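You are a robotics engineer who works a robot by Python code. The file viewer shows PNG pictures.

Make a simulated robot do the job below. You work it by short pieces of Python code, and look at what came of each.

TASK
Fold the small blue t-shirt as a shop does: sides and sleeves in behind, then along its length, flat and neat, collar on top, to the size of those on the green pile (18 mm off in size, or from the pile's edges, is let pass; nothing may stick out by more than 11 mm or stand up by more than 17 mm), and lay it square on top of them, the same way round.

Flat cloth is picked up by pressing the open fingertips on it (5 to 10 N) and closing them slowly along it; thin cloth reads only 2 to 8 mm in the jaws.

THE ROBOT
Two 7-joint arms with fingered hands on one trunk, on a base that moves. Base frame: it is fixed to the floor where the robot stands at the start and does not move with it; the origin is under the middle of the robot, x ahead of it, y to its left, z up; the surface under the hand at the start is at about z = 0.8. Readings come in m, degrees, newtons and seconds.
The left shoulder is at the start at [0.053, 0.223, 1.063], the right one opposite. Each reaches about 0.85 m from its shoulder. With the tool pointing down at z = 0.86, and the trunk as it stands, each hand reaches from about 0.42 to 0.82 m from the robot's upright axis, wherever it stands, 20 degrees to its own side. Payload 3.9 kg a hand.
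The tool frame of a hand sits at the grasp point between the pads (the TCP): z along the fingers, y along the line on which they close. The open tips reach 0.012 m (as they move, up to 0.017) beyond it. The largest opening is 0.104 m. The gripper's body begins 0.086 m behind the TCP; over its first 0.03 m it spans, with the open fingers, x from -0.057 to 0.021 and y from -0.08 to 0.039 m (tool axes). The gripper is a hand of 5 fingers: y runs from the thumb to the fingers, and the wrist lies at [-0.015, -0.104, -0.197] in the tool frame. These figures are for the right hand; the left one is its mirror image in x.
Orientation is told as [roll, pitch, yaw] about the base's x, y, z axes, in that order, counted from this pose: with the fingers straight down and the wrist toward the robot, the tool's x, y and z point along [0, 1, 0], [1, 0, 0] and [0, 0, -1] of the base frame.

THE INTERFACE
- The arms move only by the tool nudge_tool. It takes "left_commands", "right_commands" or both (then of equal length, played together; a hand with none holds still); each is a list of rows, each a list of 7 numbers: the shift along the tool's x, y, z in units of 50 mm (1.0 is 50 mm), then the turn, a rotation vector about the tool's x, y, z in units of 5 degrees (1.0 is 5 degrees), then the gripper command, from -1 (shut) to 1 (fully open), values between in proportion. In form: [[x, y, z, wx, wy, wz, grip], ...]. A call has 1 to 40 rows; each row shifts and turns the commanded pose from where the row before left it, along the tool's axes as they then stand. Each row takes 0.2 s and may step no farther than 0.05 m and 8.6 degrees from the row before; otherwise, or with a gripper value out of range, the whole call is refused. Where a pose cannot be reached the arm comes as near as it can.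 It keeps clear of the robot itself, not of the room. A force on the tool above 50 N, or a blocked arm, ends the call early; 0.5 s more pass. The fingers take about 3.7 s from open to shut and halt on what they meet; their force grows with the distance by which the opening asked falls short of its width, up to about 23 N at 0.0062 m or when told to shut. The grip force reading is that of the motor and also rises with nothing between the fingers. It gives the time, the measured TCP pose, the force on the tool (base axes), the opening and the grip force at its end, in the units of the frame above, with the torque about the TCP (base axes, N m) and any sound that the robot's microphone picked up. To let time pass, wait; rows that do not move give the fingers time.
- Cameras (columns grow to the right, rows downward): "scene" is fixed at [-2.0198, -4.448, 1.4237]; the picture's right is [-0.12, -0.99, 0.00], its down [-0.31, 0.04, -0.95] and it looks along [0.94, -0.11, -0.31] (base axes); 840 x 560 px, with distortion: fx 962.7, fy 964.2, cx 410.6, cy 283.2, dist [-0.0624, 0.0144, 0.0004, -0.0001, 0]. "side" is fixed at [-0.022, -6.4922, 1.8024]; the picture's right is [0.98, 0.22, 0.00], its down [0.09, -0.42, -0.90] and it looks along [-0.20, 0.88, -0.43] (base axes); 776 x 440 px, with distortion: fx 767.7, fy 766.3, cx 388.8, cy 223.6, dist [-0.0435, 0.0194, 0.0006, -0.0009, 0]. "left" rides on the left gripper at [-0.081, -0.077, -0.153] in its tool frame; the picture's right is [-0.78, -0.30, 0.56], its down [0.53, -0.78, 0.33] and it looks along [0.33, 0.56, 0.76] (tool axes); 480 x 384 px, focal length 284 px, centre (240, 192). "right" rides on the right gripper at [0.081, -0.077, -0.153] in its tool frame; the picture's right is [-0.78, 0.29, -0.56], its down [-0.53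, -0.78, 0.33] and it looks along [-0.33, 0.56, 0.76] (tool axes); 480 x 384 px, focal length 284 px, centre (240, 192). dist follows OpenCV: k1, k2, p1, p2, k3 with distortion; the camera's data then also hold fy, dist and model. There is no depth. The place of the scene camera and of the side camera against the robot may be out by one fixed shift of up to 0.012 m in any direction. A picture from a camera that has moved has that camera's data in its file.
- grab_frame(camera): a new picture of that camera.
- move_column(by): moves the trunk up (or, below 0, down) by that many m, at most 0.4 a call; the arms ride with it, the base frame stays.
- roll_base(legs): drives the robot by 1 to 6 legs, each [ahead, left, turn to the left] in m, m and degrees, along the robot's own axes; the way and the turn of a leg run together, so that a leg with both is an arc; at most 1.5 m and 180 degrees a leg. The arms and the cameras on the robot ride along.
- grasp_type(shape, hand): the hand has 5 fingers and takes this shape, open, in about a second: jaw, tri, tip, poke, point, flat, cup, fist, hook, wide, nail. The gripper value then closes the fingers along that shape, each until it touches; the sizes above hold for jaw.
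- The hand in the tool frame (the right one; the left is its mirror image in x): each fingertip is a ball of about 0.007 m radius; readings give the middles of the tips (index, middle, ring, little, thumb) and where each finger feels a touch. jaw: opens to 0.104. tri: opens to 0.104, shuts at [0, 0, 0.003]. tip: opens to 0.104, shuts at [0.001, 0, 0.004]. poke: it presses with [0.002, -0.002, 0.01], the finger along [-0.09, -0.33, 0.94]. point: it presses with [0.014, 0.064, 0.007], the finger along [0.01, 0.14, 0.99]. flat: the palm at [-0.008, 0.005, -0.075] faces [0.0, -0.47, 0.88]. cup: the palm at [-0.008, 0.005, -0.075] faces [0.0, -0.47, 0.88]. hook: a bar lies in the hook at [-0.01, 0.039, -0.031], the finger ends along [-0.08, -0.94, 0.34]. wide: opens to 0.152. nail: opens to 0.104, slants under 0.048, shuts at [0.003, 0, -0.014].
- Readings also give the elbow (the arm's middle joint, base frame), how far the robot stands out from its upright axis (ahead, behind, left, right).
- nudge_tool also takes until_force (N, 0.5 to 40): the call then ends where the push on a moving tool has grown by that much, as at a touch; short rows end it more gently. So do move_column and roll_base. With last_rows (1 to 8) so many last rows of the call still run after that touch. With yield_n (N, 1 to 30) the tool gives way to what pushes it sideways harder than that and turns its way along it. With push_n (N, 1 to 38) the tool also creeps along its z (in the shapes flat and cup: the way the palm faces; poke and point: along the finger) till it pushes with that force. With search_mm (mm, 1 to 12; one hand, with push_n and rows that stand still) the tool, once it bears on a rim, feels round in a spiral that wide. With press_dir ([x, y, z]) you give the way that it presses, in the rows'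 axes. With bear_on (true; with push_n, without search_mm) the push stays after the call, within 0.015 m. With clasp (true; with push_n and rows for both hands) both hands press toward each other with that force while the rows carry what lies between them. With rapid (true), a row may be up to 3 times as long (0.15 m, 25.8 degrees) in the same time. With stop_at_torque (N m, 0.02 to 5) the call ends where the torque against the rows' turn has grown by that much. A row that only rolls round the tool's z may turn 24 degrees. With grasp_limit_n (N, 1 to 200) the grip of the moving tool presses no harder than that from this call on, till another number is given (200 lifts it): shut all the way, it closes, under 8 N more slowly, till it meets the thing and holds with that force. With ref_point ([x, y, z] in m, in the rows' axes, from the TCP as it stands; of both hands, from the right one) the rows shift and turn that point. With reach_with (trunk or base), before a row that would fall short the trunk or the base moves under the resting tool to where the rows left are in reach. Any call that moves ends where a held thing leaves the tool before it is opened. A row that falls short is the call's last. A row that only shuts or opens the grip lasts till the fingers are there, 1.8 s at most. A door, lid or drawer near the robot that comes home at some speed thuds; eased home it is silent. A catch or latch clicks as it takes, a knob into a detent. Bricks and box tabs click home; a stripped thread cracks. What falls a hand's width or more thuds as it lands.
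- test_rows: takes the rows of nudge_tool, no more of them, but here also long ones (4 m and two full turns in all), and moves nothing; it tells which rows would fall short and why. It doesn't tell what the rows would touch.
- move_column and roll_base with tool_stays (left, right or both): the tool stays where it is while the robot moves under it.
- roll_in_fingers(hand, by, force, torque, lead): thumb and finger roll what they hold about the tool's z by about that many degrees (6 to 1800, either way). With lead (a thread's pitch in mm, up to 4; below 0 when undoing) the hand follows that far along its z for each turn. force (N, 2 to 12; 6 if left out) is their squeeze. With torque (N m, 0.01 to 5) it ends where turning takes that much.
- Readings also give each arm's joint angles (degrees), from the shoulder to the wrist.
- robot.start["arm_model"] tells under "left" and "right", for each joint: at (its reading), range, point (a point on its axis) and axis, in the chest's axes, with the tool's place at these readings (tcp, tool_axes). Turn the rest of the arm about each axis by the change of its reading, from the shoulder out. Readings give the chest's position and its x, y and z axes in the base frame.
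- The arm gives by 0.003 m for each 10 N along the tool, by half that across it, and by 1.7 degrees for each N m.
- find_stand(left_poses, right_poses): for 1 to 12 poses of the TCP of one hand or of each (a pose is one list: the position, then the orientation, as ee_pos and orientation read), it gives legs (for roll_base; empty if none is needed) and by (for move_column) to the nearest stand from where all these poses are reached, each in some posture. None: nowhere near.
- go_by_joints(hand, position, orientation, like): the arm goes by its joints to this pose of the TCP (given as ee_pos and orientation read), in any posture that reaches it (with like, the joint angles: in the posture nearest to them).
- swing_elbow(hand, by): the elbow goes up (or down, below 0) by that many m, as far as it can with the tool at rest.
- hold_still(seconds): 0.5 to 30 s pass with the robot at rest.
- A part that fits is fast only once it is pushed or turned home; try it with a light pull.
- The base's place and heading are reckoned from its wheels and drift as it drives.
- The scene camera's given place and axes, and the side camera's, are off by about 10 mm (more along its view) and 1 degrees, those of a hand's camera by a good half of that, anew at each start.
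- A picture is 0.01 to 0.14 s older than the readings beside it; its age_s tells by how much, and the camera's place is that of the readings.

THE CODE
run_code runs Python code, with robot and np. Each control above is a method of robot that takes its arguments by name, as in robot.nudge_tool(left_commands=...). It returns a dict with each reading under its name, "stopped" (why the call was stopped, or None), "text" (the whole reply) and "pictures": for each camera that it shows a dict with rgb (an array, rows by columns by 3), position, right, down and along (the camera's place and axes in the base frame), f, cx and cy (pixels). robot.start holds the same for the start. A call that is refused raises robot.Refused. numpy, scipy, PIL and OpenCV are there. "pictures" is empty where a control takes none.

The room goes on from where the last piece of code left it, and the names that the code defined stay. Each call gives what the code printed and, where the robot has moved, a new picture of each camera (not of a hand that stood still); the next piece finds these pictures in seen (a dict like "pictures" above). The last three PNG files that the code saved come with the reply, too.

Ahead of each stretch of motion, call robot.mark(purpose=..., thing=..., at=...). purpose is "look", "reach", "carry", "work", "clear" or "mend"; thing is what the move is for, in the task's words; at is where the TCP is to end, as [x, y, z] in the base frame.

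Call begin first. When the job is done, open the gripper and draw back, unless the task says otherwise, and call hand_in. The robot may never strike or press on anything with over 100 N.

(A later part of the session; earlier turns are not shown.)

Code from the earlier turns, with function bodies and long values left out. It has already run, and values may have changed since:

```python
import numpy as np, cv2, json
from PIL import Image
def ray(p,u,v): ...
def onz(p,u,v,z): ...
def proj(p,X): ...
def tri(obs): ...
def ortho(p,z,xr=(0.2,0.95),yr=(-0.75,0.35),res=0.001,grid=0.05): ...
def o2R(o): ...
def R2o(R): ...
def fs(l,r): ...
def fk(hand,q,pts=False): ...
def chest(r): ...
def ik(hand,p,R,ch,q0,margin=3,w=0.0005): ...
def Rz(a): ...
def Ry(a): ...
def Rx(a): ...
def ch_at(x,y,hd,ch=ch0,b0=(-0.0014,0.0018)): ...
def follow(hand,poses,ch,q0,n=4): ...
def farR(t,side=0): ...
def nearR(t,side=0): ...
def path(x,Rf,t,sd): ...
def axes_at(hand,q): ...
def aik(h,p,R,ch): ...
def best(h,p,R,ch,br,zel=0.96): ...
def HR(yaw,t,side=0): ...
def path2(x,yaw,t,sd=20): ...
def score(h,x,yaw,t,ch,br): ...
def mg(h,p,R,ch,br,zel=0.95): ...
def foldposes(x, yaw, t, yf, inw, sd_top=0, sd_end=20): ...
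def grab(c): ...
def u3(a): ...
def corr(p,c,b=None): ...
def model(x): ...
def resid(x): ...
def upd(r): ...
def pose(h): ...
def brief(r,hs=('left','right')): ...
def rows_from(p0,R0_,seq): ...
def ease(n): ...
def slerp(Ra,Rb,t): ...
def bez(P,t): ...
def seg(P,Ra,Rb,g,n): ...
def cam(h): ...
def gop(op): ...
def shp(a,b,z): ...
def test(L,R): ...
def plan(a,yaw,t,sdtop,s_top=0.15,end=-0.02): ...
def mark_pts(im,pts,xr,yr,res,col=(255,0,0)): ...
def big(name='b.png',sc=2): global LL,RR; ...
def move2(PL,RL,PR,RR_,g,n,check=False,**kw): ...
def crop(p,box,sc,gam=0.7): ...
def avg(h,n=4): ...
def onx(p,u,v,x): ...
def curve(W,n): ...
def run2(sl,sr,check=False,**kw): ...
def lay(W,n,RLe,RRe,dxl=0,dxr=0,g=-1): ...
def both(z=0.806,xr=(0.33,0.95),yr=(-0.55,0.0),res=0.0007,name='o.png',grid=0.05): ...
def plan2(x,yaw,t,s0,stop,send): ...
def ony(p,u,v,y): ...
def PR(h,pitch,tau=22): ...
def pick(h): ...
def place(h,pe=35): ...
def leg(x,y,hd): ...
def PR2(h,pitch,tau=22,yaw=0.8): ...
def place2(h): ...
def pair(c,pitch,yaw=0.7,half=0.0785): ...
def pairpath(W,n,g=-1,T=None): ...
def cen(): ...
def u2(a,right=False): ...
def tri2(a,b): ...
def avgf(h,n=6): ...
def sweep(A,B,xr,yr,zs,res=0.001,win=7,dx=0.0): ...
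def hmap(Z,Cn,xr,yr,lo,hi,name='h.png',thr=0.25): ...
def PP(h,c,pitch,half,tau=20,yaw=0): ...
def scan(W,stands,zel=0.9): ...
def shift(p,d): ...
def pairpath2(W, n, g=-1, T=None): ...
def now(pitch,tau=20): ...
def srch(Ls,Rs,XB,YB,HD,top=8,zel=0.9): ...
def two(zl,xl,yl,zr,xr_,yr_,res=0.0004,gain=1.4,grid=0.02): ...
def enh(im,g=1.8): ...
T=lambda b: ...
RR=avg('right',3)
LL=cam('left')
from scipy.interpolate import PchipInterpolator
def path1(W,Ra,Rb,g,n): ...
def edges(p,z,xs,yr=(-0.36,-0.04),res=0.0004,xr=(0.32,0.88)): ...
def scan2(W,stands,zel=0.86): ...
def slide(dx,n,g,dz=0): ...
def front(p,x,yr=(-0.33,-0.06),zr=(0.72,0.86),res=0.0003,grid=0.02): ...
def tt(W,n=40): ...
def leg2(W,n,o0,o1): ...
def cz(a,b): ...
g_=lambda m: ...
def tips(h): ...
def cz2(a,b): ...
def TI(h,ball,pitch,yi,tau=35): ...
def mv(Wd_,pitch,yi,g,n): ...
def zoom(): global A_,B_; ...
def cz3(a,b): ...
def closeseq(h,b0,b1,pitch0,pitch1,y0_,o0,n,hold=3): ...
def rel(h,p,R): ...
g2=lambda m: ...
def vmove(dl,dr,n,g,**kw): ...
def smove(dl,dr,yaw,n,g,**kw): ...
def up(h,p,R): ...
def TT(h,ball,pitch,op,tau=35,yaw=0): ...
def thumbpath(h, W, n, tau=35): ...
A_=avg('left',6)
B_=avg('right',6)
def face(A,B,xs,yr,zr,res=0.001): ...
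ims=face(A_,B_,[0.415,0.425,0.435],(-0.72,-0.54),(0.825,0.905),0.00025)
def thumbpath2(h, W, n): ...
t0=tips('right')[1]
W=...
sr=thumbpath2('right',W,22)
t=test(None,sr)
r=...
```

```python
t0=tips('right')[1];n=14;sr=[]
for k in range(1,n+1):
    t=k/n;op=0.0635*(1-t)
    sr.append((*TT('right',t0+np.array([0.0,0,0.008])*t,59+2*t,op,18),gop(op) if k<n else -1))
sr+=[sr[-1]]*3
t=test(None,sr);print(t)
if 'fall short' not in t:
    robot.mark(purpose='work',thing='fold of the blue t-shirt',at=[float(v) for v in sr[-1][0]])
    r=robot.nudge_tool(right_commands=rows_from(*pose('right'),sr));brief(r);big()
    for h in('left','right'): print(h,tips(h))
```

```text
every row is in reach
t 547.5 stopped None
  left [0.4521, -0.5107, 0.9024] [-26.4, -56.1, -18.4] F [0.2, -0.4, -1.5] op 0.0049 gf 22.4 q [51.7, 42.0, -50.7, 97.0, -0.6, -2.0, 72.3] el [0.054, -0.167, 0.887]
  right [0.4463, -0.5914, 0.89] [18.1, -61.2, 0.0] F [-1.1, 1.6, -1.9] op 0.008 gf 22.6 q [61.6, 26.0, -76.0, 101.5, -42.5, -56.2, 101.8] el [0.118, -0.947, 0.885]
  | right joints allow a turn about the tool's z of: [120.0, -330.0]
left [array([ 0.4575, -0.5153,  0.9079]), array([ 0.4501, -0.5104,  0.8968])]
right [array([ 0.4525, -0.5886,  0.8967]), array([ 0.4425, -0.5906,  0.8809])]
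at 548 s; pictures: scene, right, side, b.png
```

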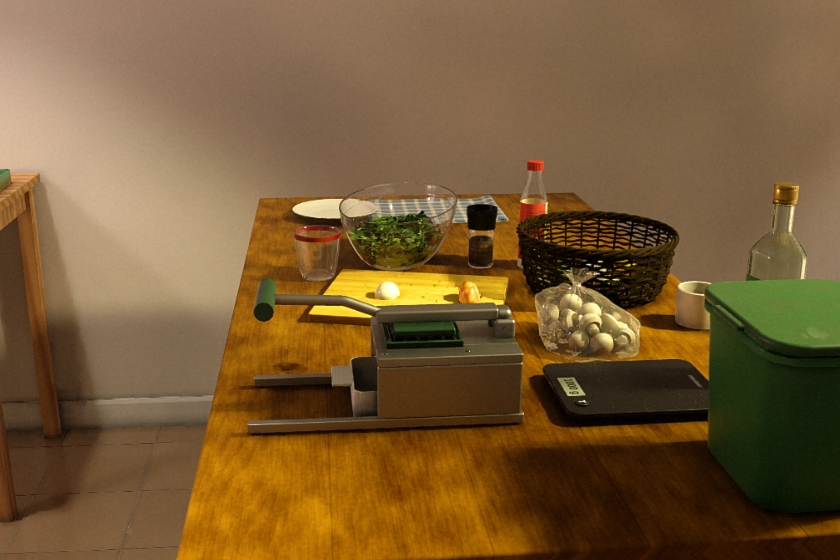

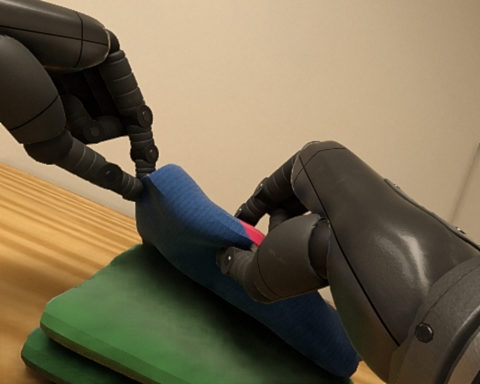

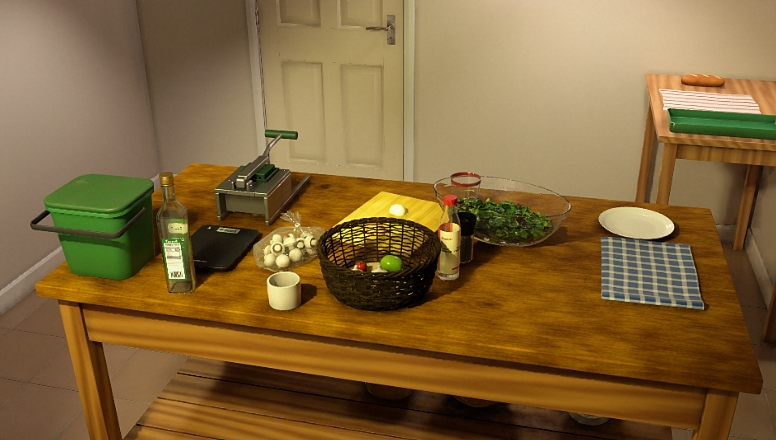

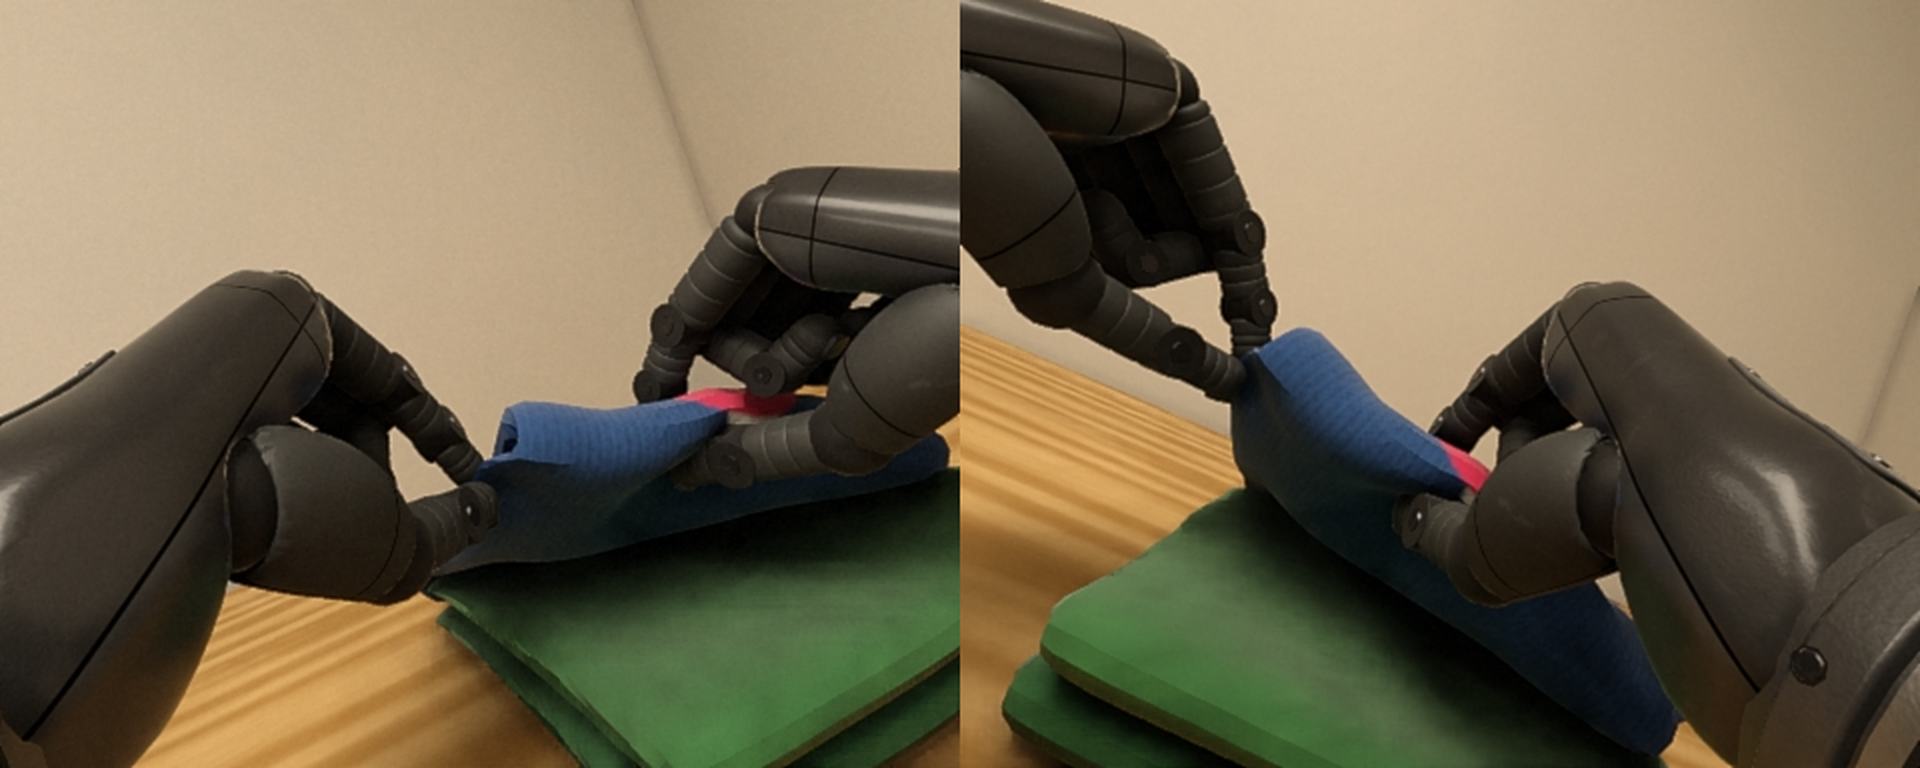

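```python
pl,Rl=pose('left');pr,Rr=pose('right');n=14
EL=np.array([0.409,-0.513,0.868]);ER=np.array([0.409,-0.597,0.869])
sl=path1([pl,[0.437,-0.511,0.884],[0.422,-0.512,0.873],EL],Rl,Rz(-13)@PR('left',48,27),-1,n)
sr=path1([pr,[0.435,-0.594,0.879],[0.421,-0.596,0.872],ER],Rr,Rz(4)@PR('right',50,18),-1,n)
robot.mark(purpose='carry',thing='folded blue t-shirt, square on the pile',at=[0.409,-0.555,0.868])
r=run2(sl,sr);big()
for h in('left','right'): print(h,tips(h))
```

```text
t 550.8 stopped None
  left [0.4099, -0.5129, 0.8679] [-27.0, -48.2, -13.0] F [0.1, -0.1, -1.4] op 0.0047 gf 22.6 q [45.6, 44.9, -50.6, 108.3, -2.7, -16.4, 75.6] el [0.028, -0.155, 0.877]
  right [0.4096, -0.5972, 0.8695] [17.6, -50.1, 3.9] F [-0.5, 1.2, -1.8] op 0.0072 gf 22.6 q [62.9, 31.0, -77.3, 110.7, -26.4, -57.6, 95.5] el [0.112, -0.973, 0.897]
  | left joints allow a turn about the tool's z of: [290.0, -150.0]
  | right joints allow a turn about the tool's z of: [120.0, -330.0]
left [array([ 0.4163, -0.5171,  0.8724]), array([ 0.4071, -0.5127,  0.8626])]
right [array([ 0.4168, -0.5939,  0.8749]), array([ 0.4041, -0.5968,  0.8613])]
at 552 s; pictures: scene, right, left, side, b.png
```

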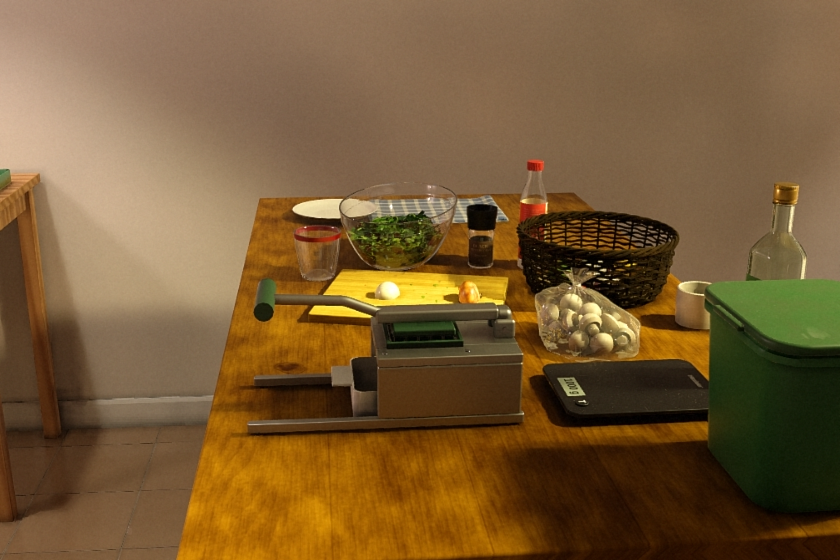

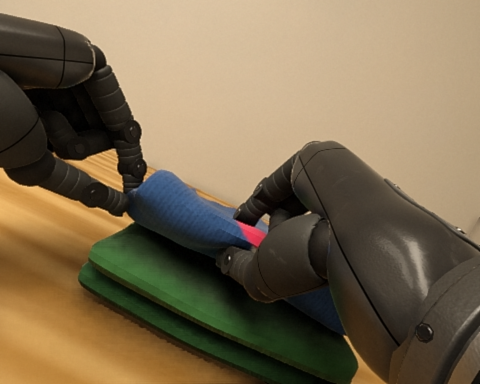

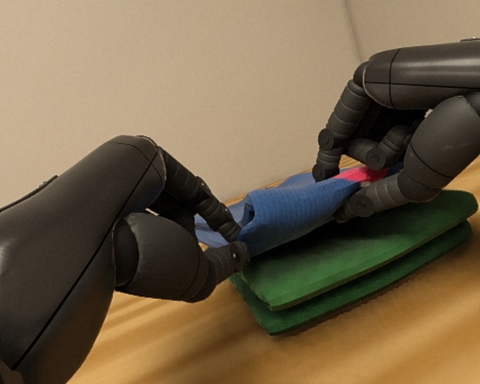

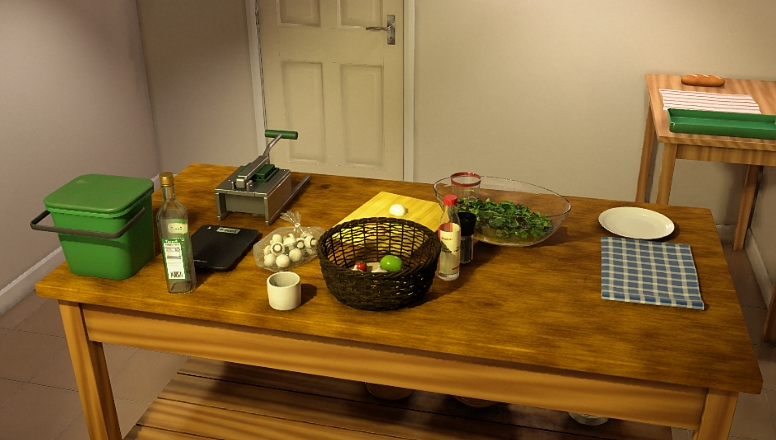

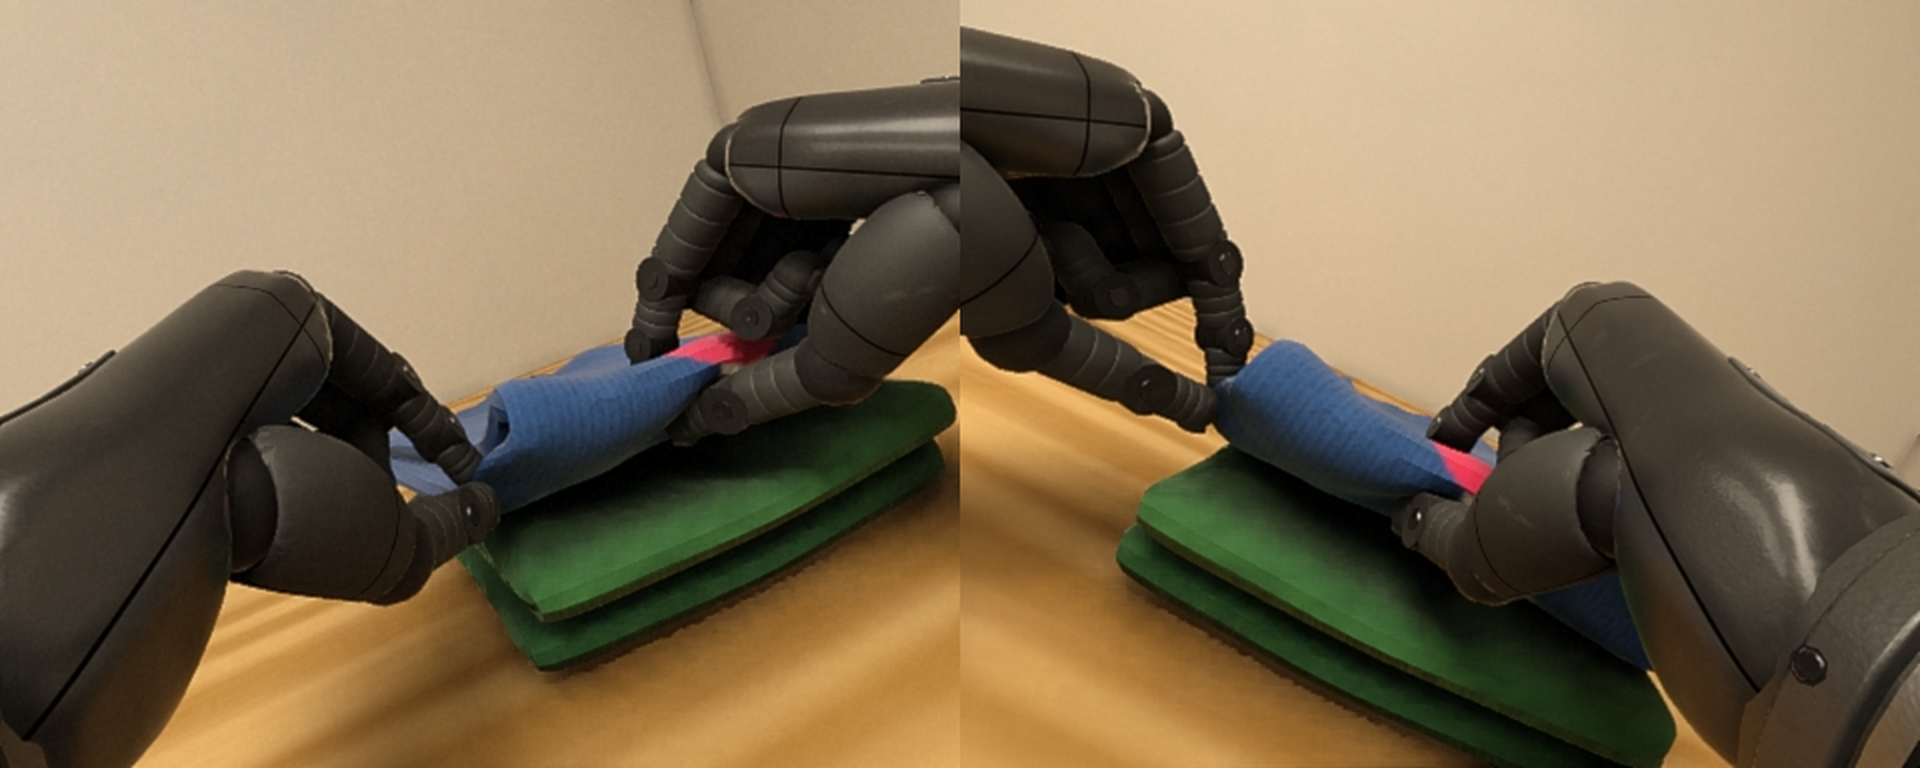

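```python
print(LL['position'],RR['position'])
for z in (0.84,0.85,0.865):
    print(z,[onz(LL,*u2(u),z).round(3) for u in [(390,435),(392,470),(420,490)]],[onz(RR,*u2(u,True),z).round(3) for u in [(1540,606),(1600,645),(1645,668)]])
print('corner',tri2((505,383),(1285,340)),'pile corner',tri2((545,618),(1140,520)),'red',tri2((668,354),(1430,441)),tri2((718,364),(1458,486)))
A_=avg('left',6);B_=avg('right',6)
Image.fromarray(np.vstack([g_(A_['rgb'][150:290,170:430]),g_(B_['rgb'][150:350,110:370])])).resize((1300,1700),Image.BICUBIC).save('c2.png')
```

```text
[ 0.23701542 -0.48076506  0.92419038] [ 0.22388762 -0.57773097  0.92331044]
0.84 [array([ 0.716, -0.529,  0.84 ]), array([ 0.594, -0.51 ,  0.84 ]), array([ 0.528, -0.515,  0.84 ])] [array([ 0.436, -0.653,  0.84 ]), array([ 0.425, -0.676,  0.84 ]), array([ 0.423, -0.694,  0.84 ])]
0.85 [array([ 0.659, -0.523,  0.85 ]), array([ 0.551, -0.507,  0.85 ]), array([ 0.493, -0.511,  0.85 ])] [array([ 0.41 , -0.644,  0.85 ]), array([ 0.401, -0.664,  0.85 ]), array([ 0.399, -0.68 ,  0.85 ])]
0.865 [array([ 0.574, -0.514,  0.865]), array([ 0.488, -0.501,  0.865]), array([ 0.441, -0.505,  0.865])] [array([ 0.372, -0.631,  0.865]), array([ 0.365, -0.647,  0.865]), array([ 0.363, -0.659,  0.865])]
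corner (array([ 0.3941, -0.5332,  0.8989]), np.float64(0.0003)) pile corner (array([ 0.381 , -0.5184,  0.8349]), np.float64(0.0009)) red (array([ 0.3885, -0.5854,  0.8901]), np.float64(0.0005)) (array([ 0.383 , -0.5978,  0.8825]), np.float64(0.0006))
at 552 s; pictures: c2.png
```

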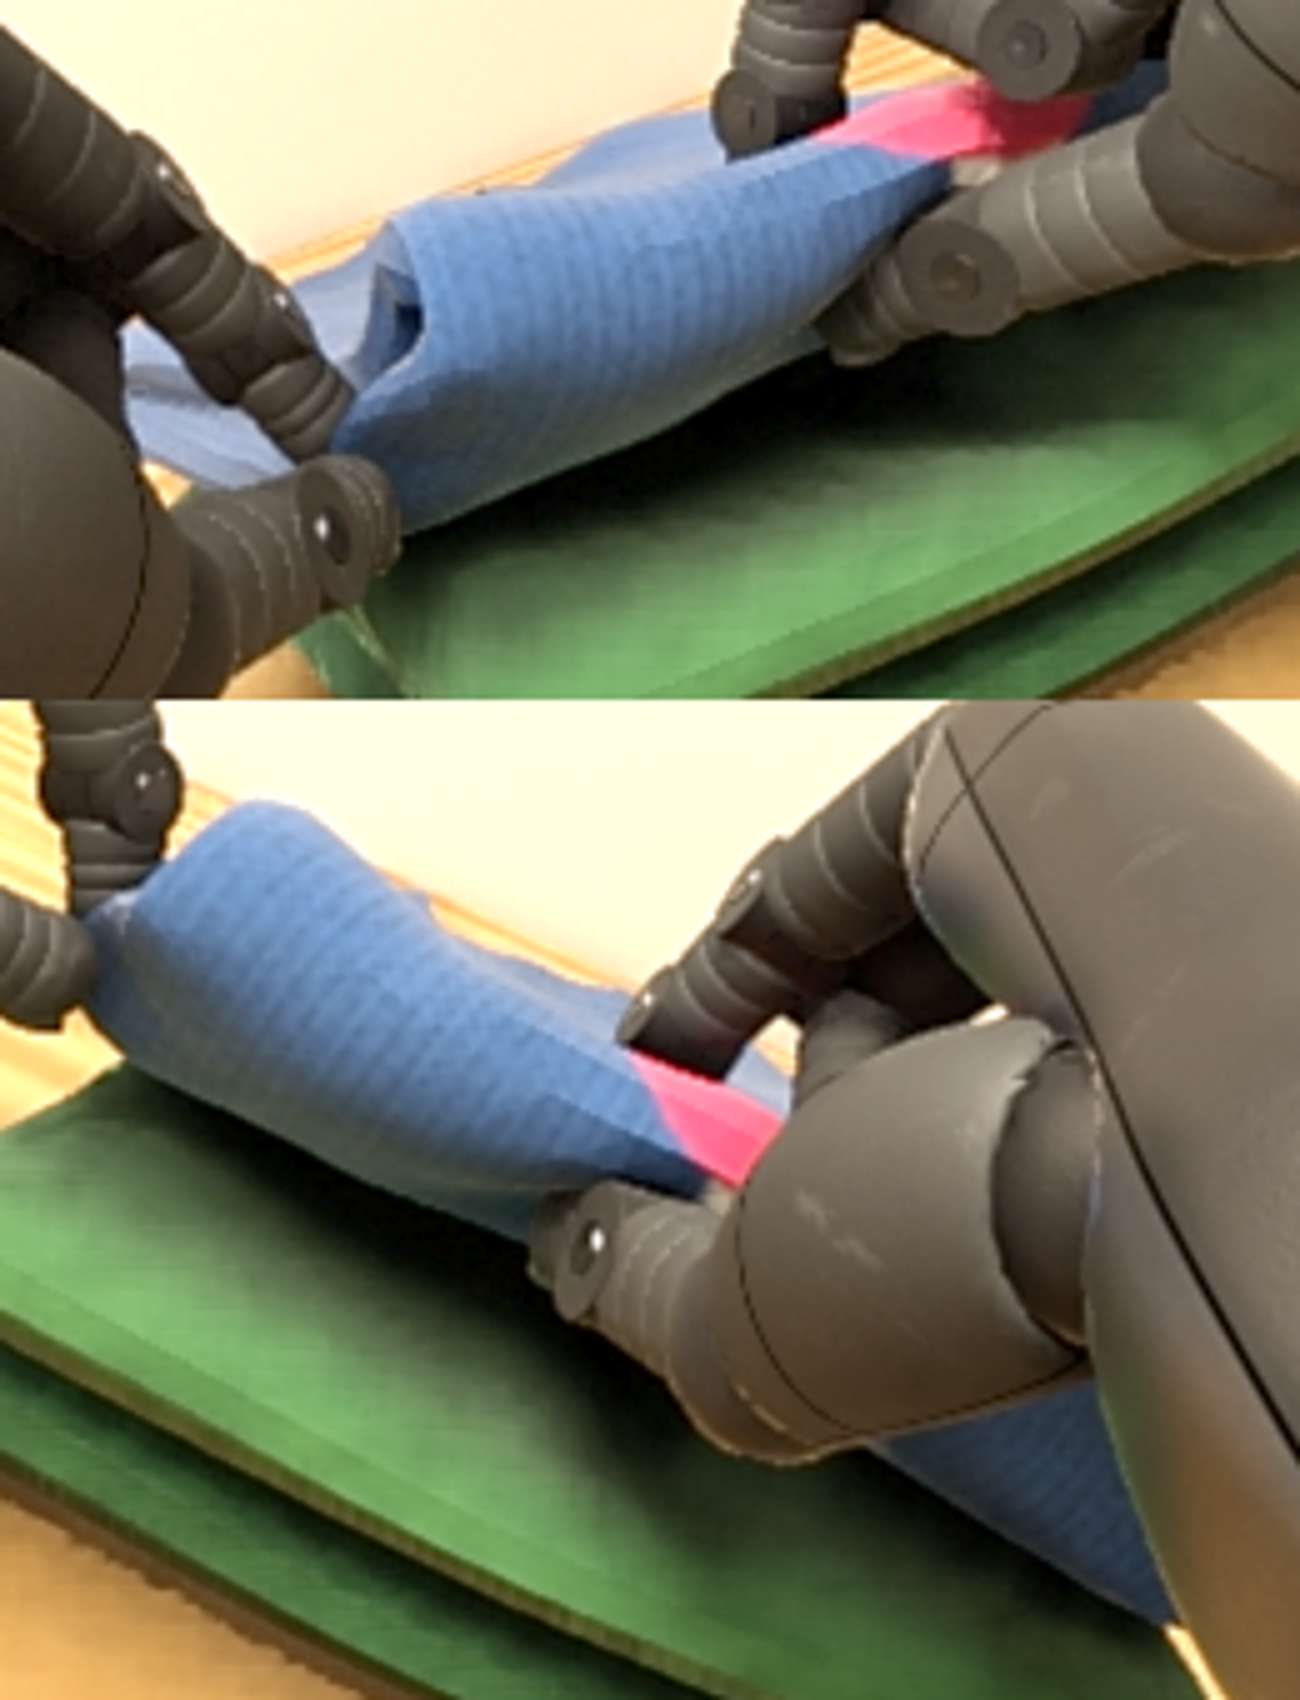

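```python
def release(h,yaw,pitch,tau,side):
    t0=tips(h)[1];out=[];n=8
    for k in range(1,n+1):
        t=k/n;op=0.006+0.034*t
        out.append((*TT(h,t0+np.array([-0.003,0.0,-0.007])*t,pitch-4*t,op,tau,yaw),gop(op)))
    t1=t0+[-0.003,0,-0.007]
    a=[TT(h,t1+d,pitch-4,0.04,tau,yaw)[0] for d in ([-0.02,side*0.3,-0.001],[-0.045,side*0.7,-0.001],[-0.06,side,0.012])]
    out+=path1([out[-1][0]]+a,out[-1][1],out[-1][1],gop(0.04),10)
    return out
sl=release('left',-13,48,27,0.02);sr=release('right',4,50,18,-0.012)
robot.mark(purpose='clear',thing='fold of the blue t-shirt',at=[float(v) for v in (sl[-1][0]+sr[-1][0])/2])
r=run2(sl,sr);big('b1.png')
if r is not None and r['stopped'] is None:
    pl,Rl=pose('left');pr,Rr=pose('right');g=gop(0.04)
    sl=path1([pl,[0.36,-0.48,0.94],[0.41,-0.48,1.0],[0.48,-0.48,1.02]],Rl,PR('left',-6,25),g,16)
    sr=path1([pr,[0.36,-0.66,0.94],[0.41,-0.71,1.0],[0.48,-0.73,1.02]],Rr,PR('right',-6,25),g,16)
    robot.mark(purpose='clear',thing='folded blue t-shirt',at=[0.48,-0.605,1.02])
    r=run2(sl,sr);big()
    A_=avg('left',6);B_=avg('right',6)
    two(0.86,(0.34,0.68),(-0.76,-0.45),0.86,(0.34,0.68),(-0.76,-0.45),res=0.0004)
    Z,Cn=sweep(A_,B_,(0.36,0.66),(-0.73,-0.48),np.arange(0.80,0.91,0.001),dx=0.002,win=5);hmap(Z,Cn,(0.36,0.66),(-0.73,-0.48),0.83,0.90)
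```

```text
t 555.5 stopped None
  left [0.3618, -0.4952, 0.8893] [-27.4, -43.8, -12.8] F [0.2, -0.3, -1.3] op 0.0391 gf 0.1 q [46.6, 54.5, -51.9, 120.4, 4.4, -23.4, 77.2] el [0.006, -0.118, 0.911]
  right [0.3574, -0.608, 0.888] [17.8, -45.9, 4.4] F [-0.7, 0.8, -1.7] op 0.0382 gf 0.1 q [63.2, 35.3, -76.6, 123.5, -18.3, -65.5, 90.4] el [0.103, -0.995, 0.906]
  | left joints allow a turn about the tool's z of: [300.0, -130.0]
  | right joints allow a turn about the tool's z of: [90.0, -250.0]
t 559.1 stopped None
  left [0.4797, -0.4814, 1.0196] [-24.8, 6.0, -0.1] F [0.8, -0.4, -0.9] op 0.0391 gf 0.0 q [100.7, 30.4, -66.3, 70.8, 79.0, -75.6, 48.3] el [0.163, -0.225, 1.084]
  right [0.4799, -0.7302, 1.0198] [25.4, 6.1, 0.4] F [-0.2, -1.3, -0.9] op 0.0382 gf 0.1 q [98.6, 31.6, -62.3, 70.7, 78.0, -77.3, 46.1] el [0.161, -0.977, 1.074]
  | left joints allow a turn about the tool's z of: [80.0, -70.0]
  | right joints allow a turn about the tool's z of: [70.0, -80.0]
at 559 s; pictures: scene, right, left, side, b.png, o.png, h.png
```

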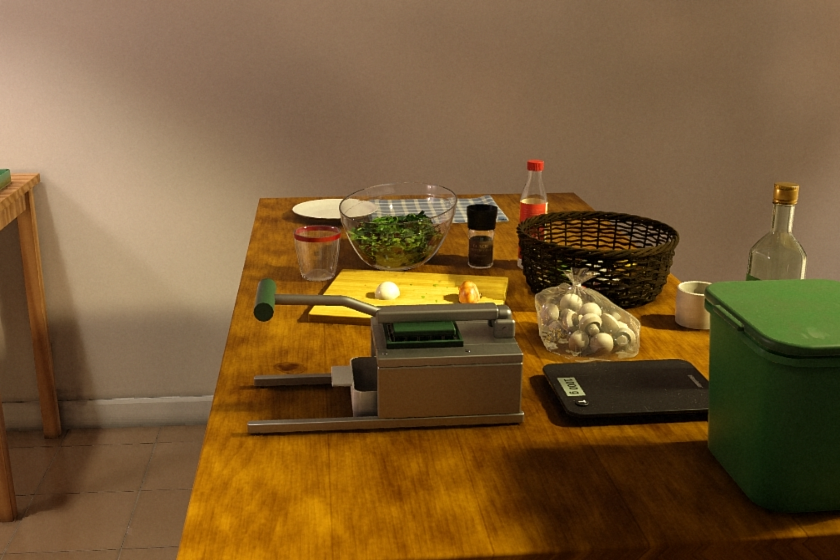

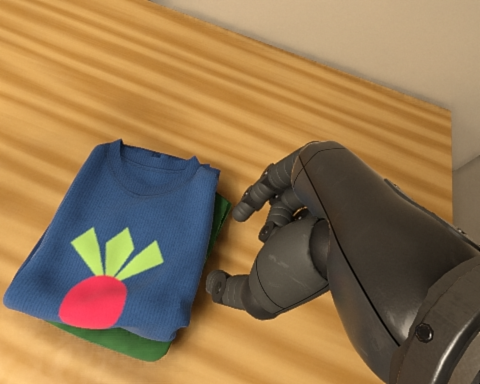

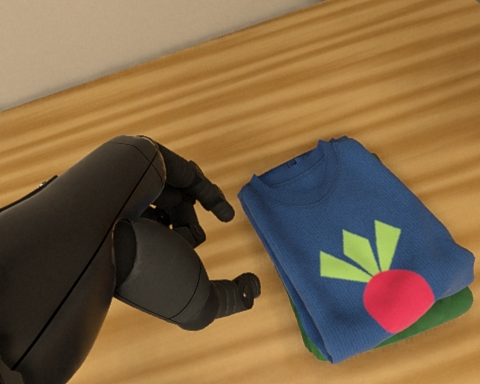

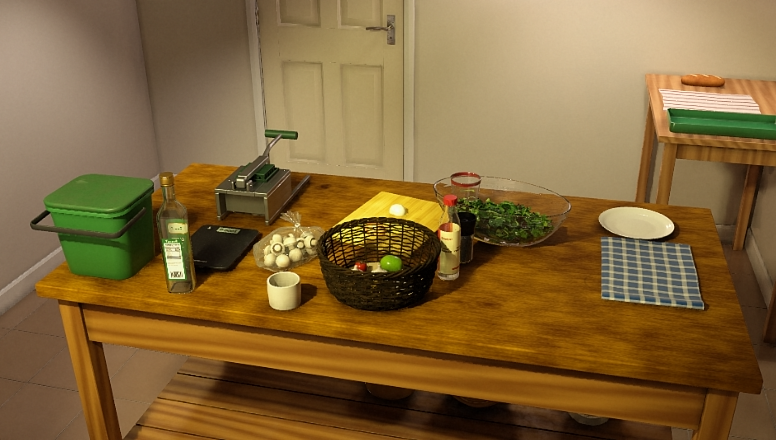

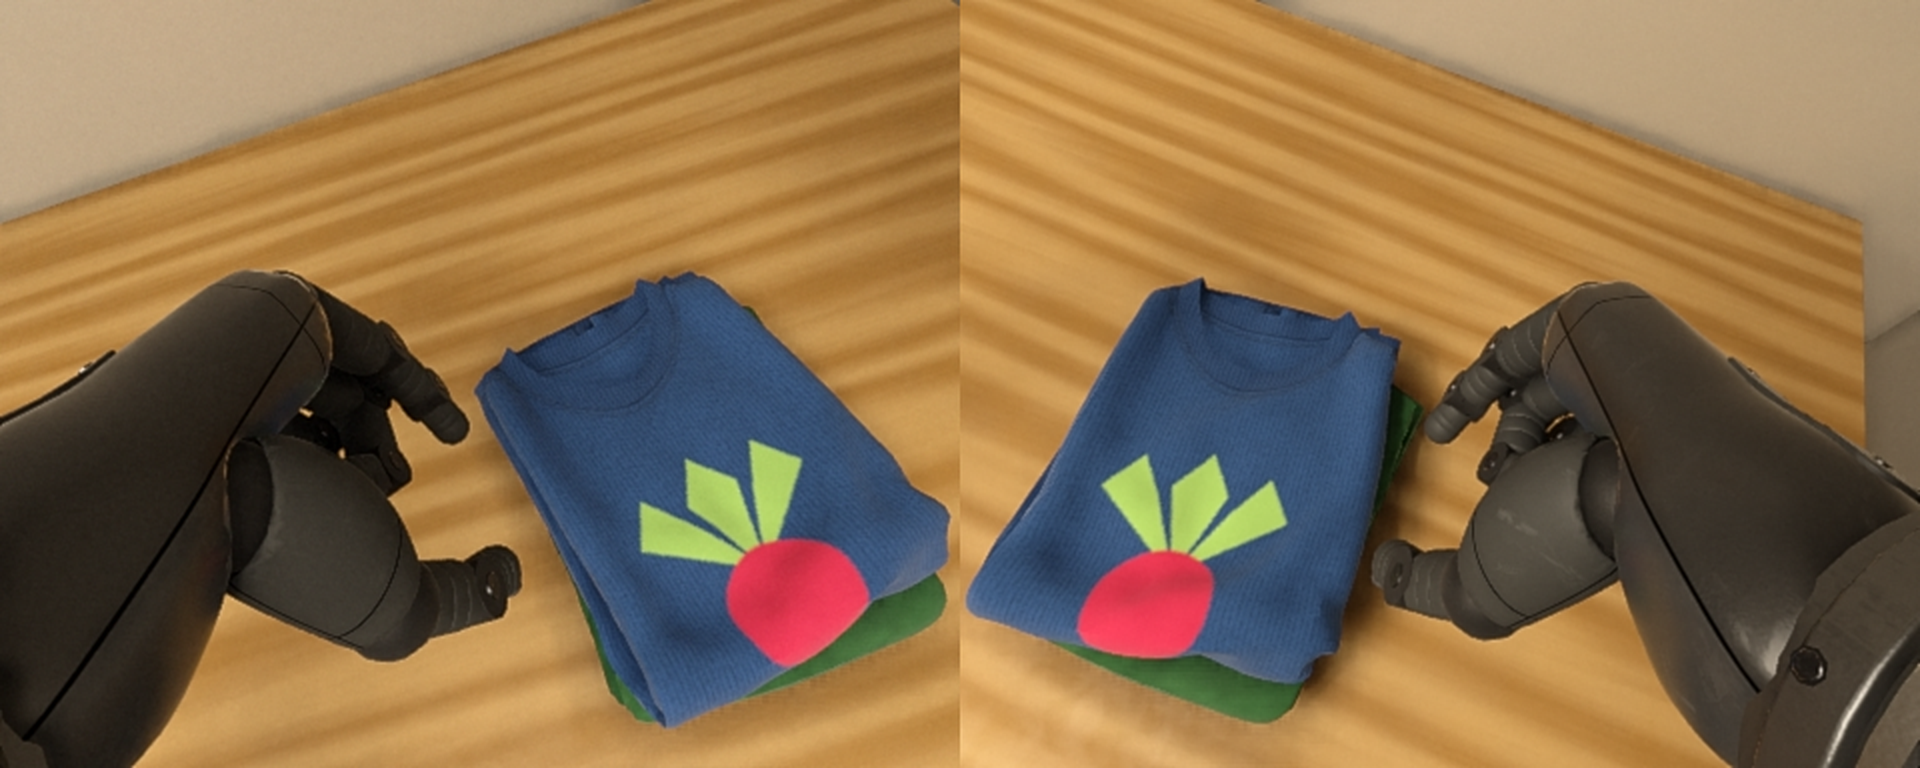

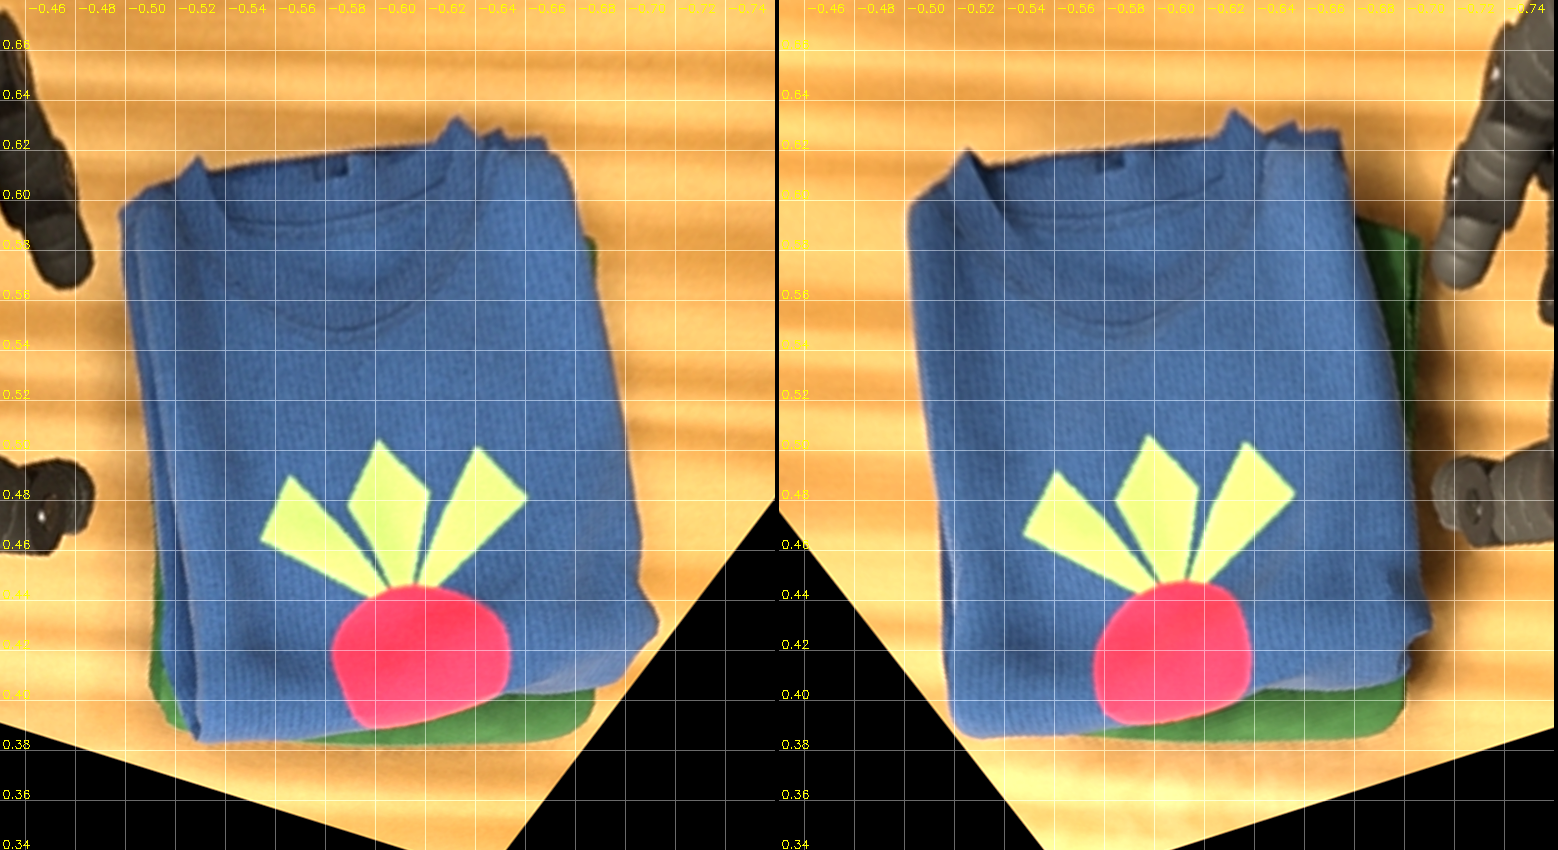

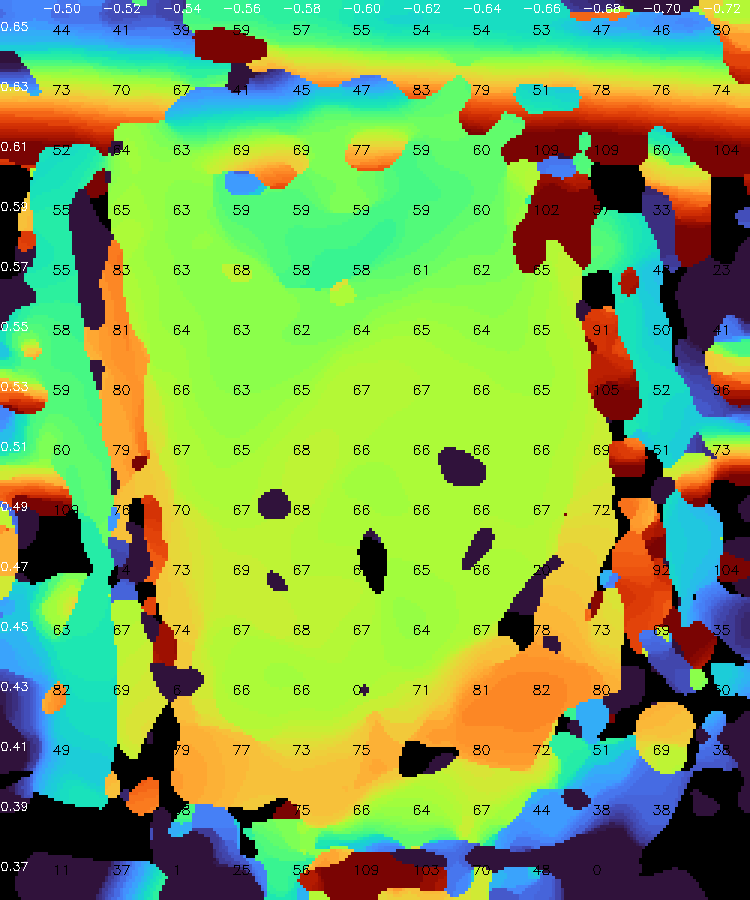

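```python
A_=avg('left',10);B_=avg('right',10)
g3=lambda m:(255*(np.clip(m/255*2.0,0,1))**0.8).astype('u1')
Image.fromarray(np.vstack([g3(A_['rgb'][125:215,230:390]),g3(B_['rgb'][125:215,75:235])])).resize((1600,1800),Image.BICUBIC).save('c.png')
Image.fromarray(np.hstack([g3(A_['rgb'][225:325,400:480]),g3(B_['rgb'][275:375,135:215])])).resize((1600,1000),Image.BICUBIC).save('d.png')
print(LL['position'],RR['position'])
```

```text
[ 0.42260942 -0.49557124  1.1948524 ] [ 0.42199406 -0.72297042  1.20627756]
at 559 s; pictures: c.png, d.png
```

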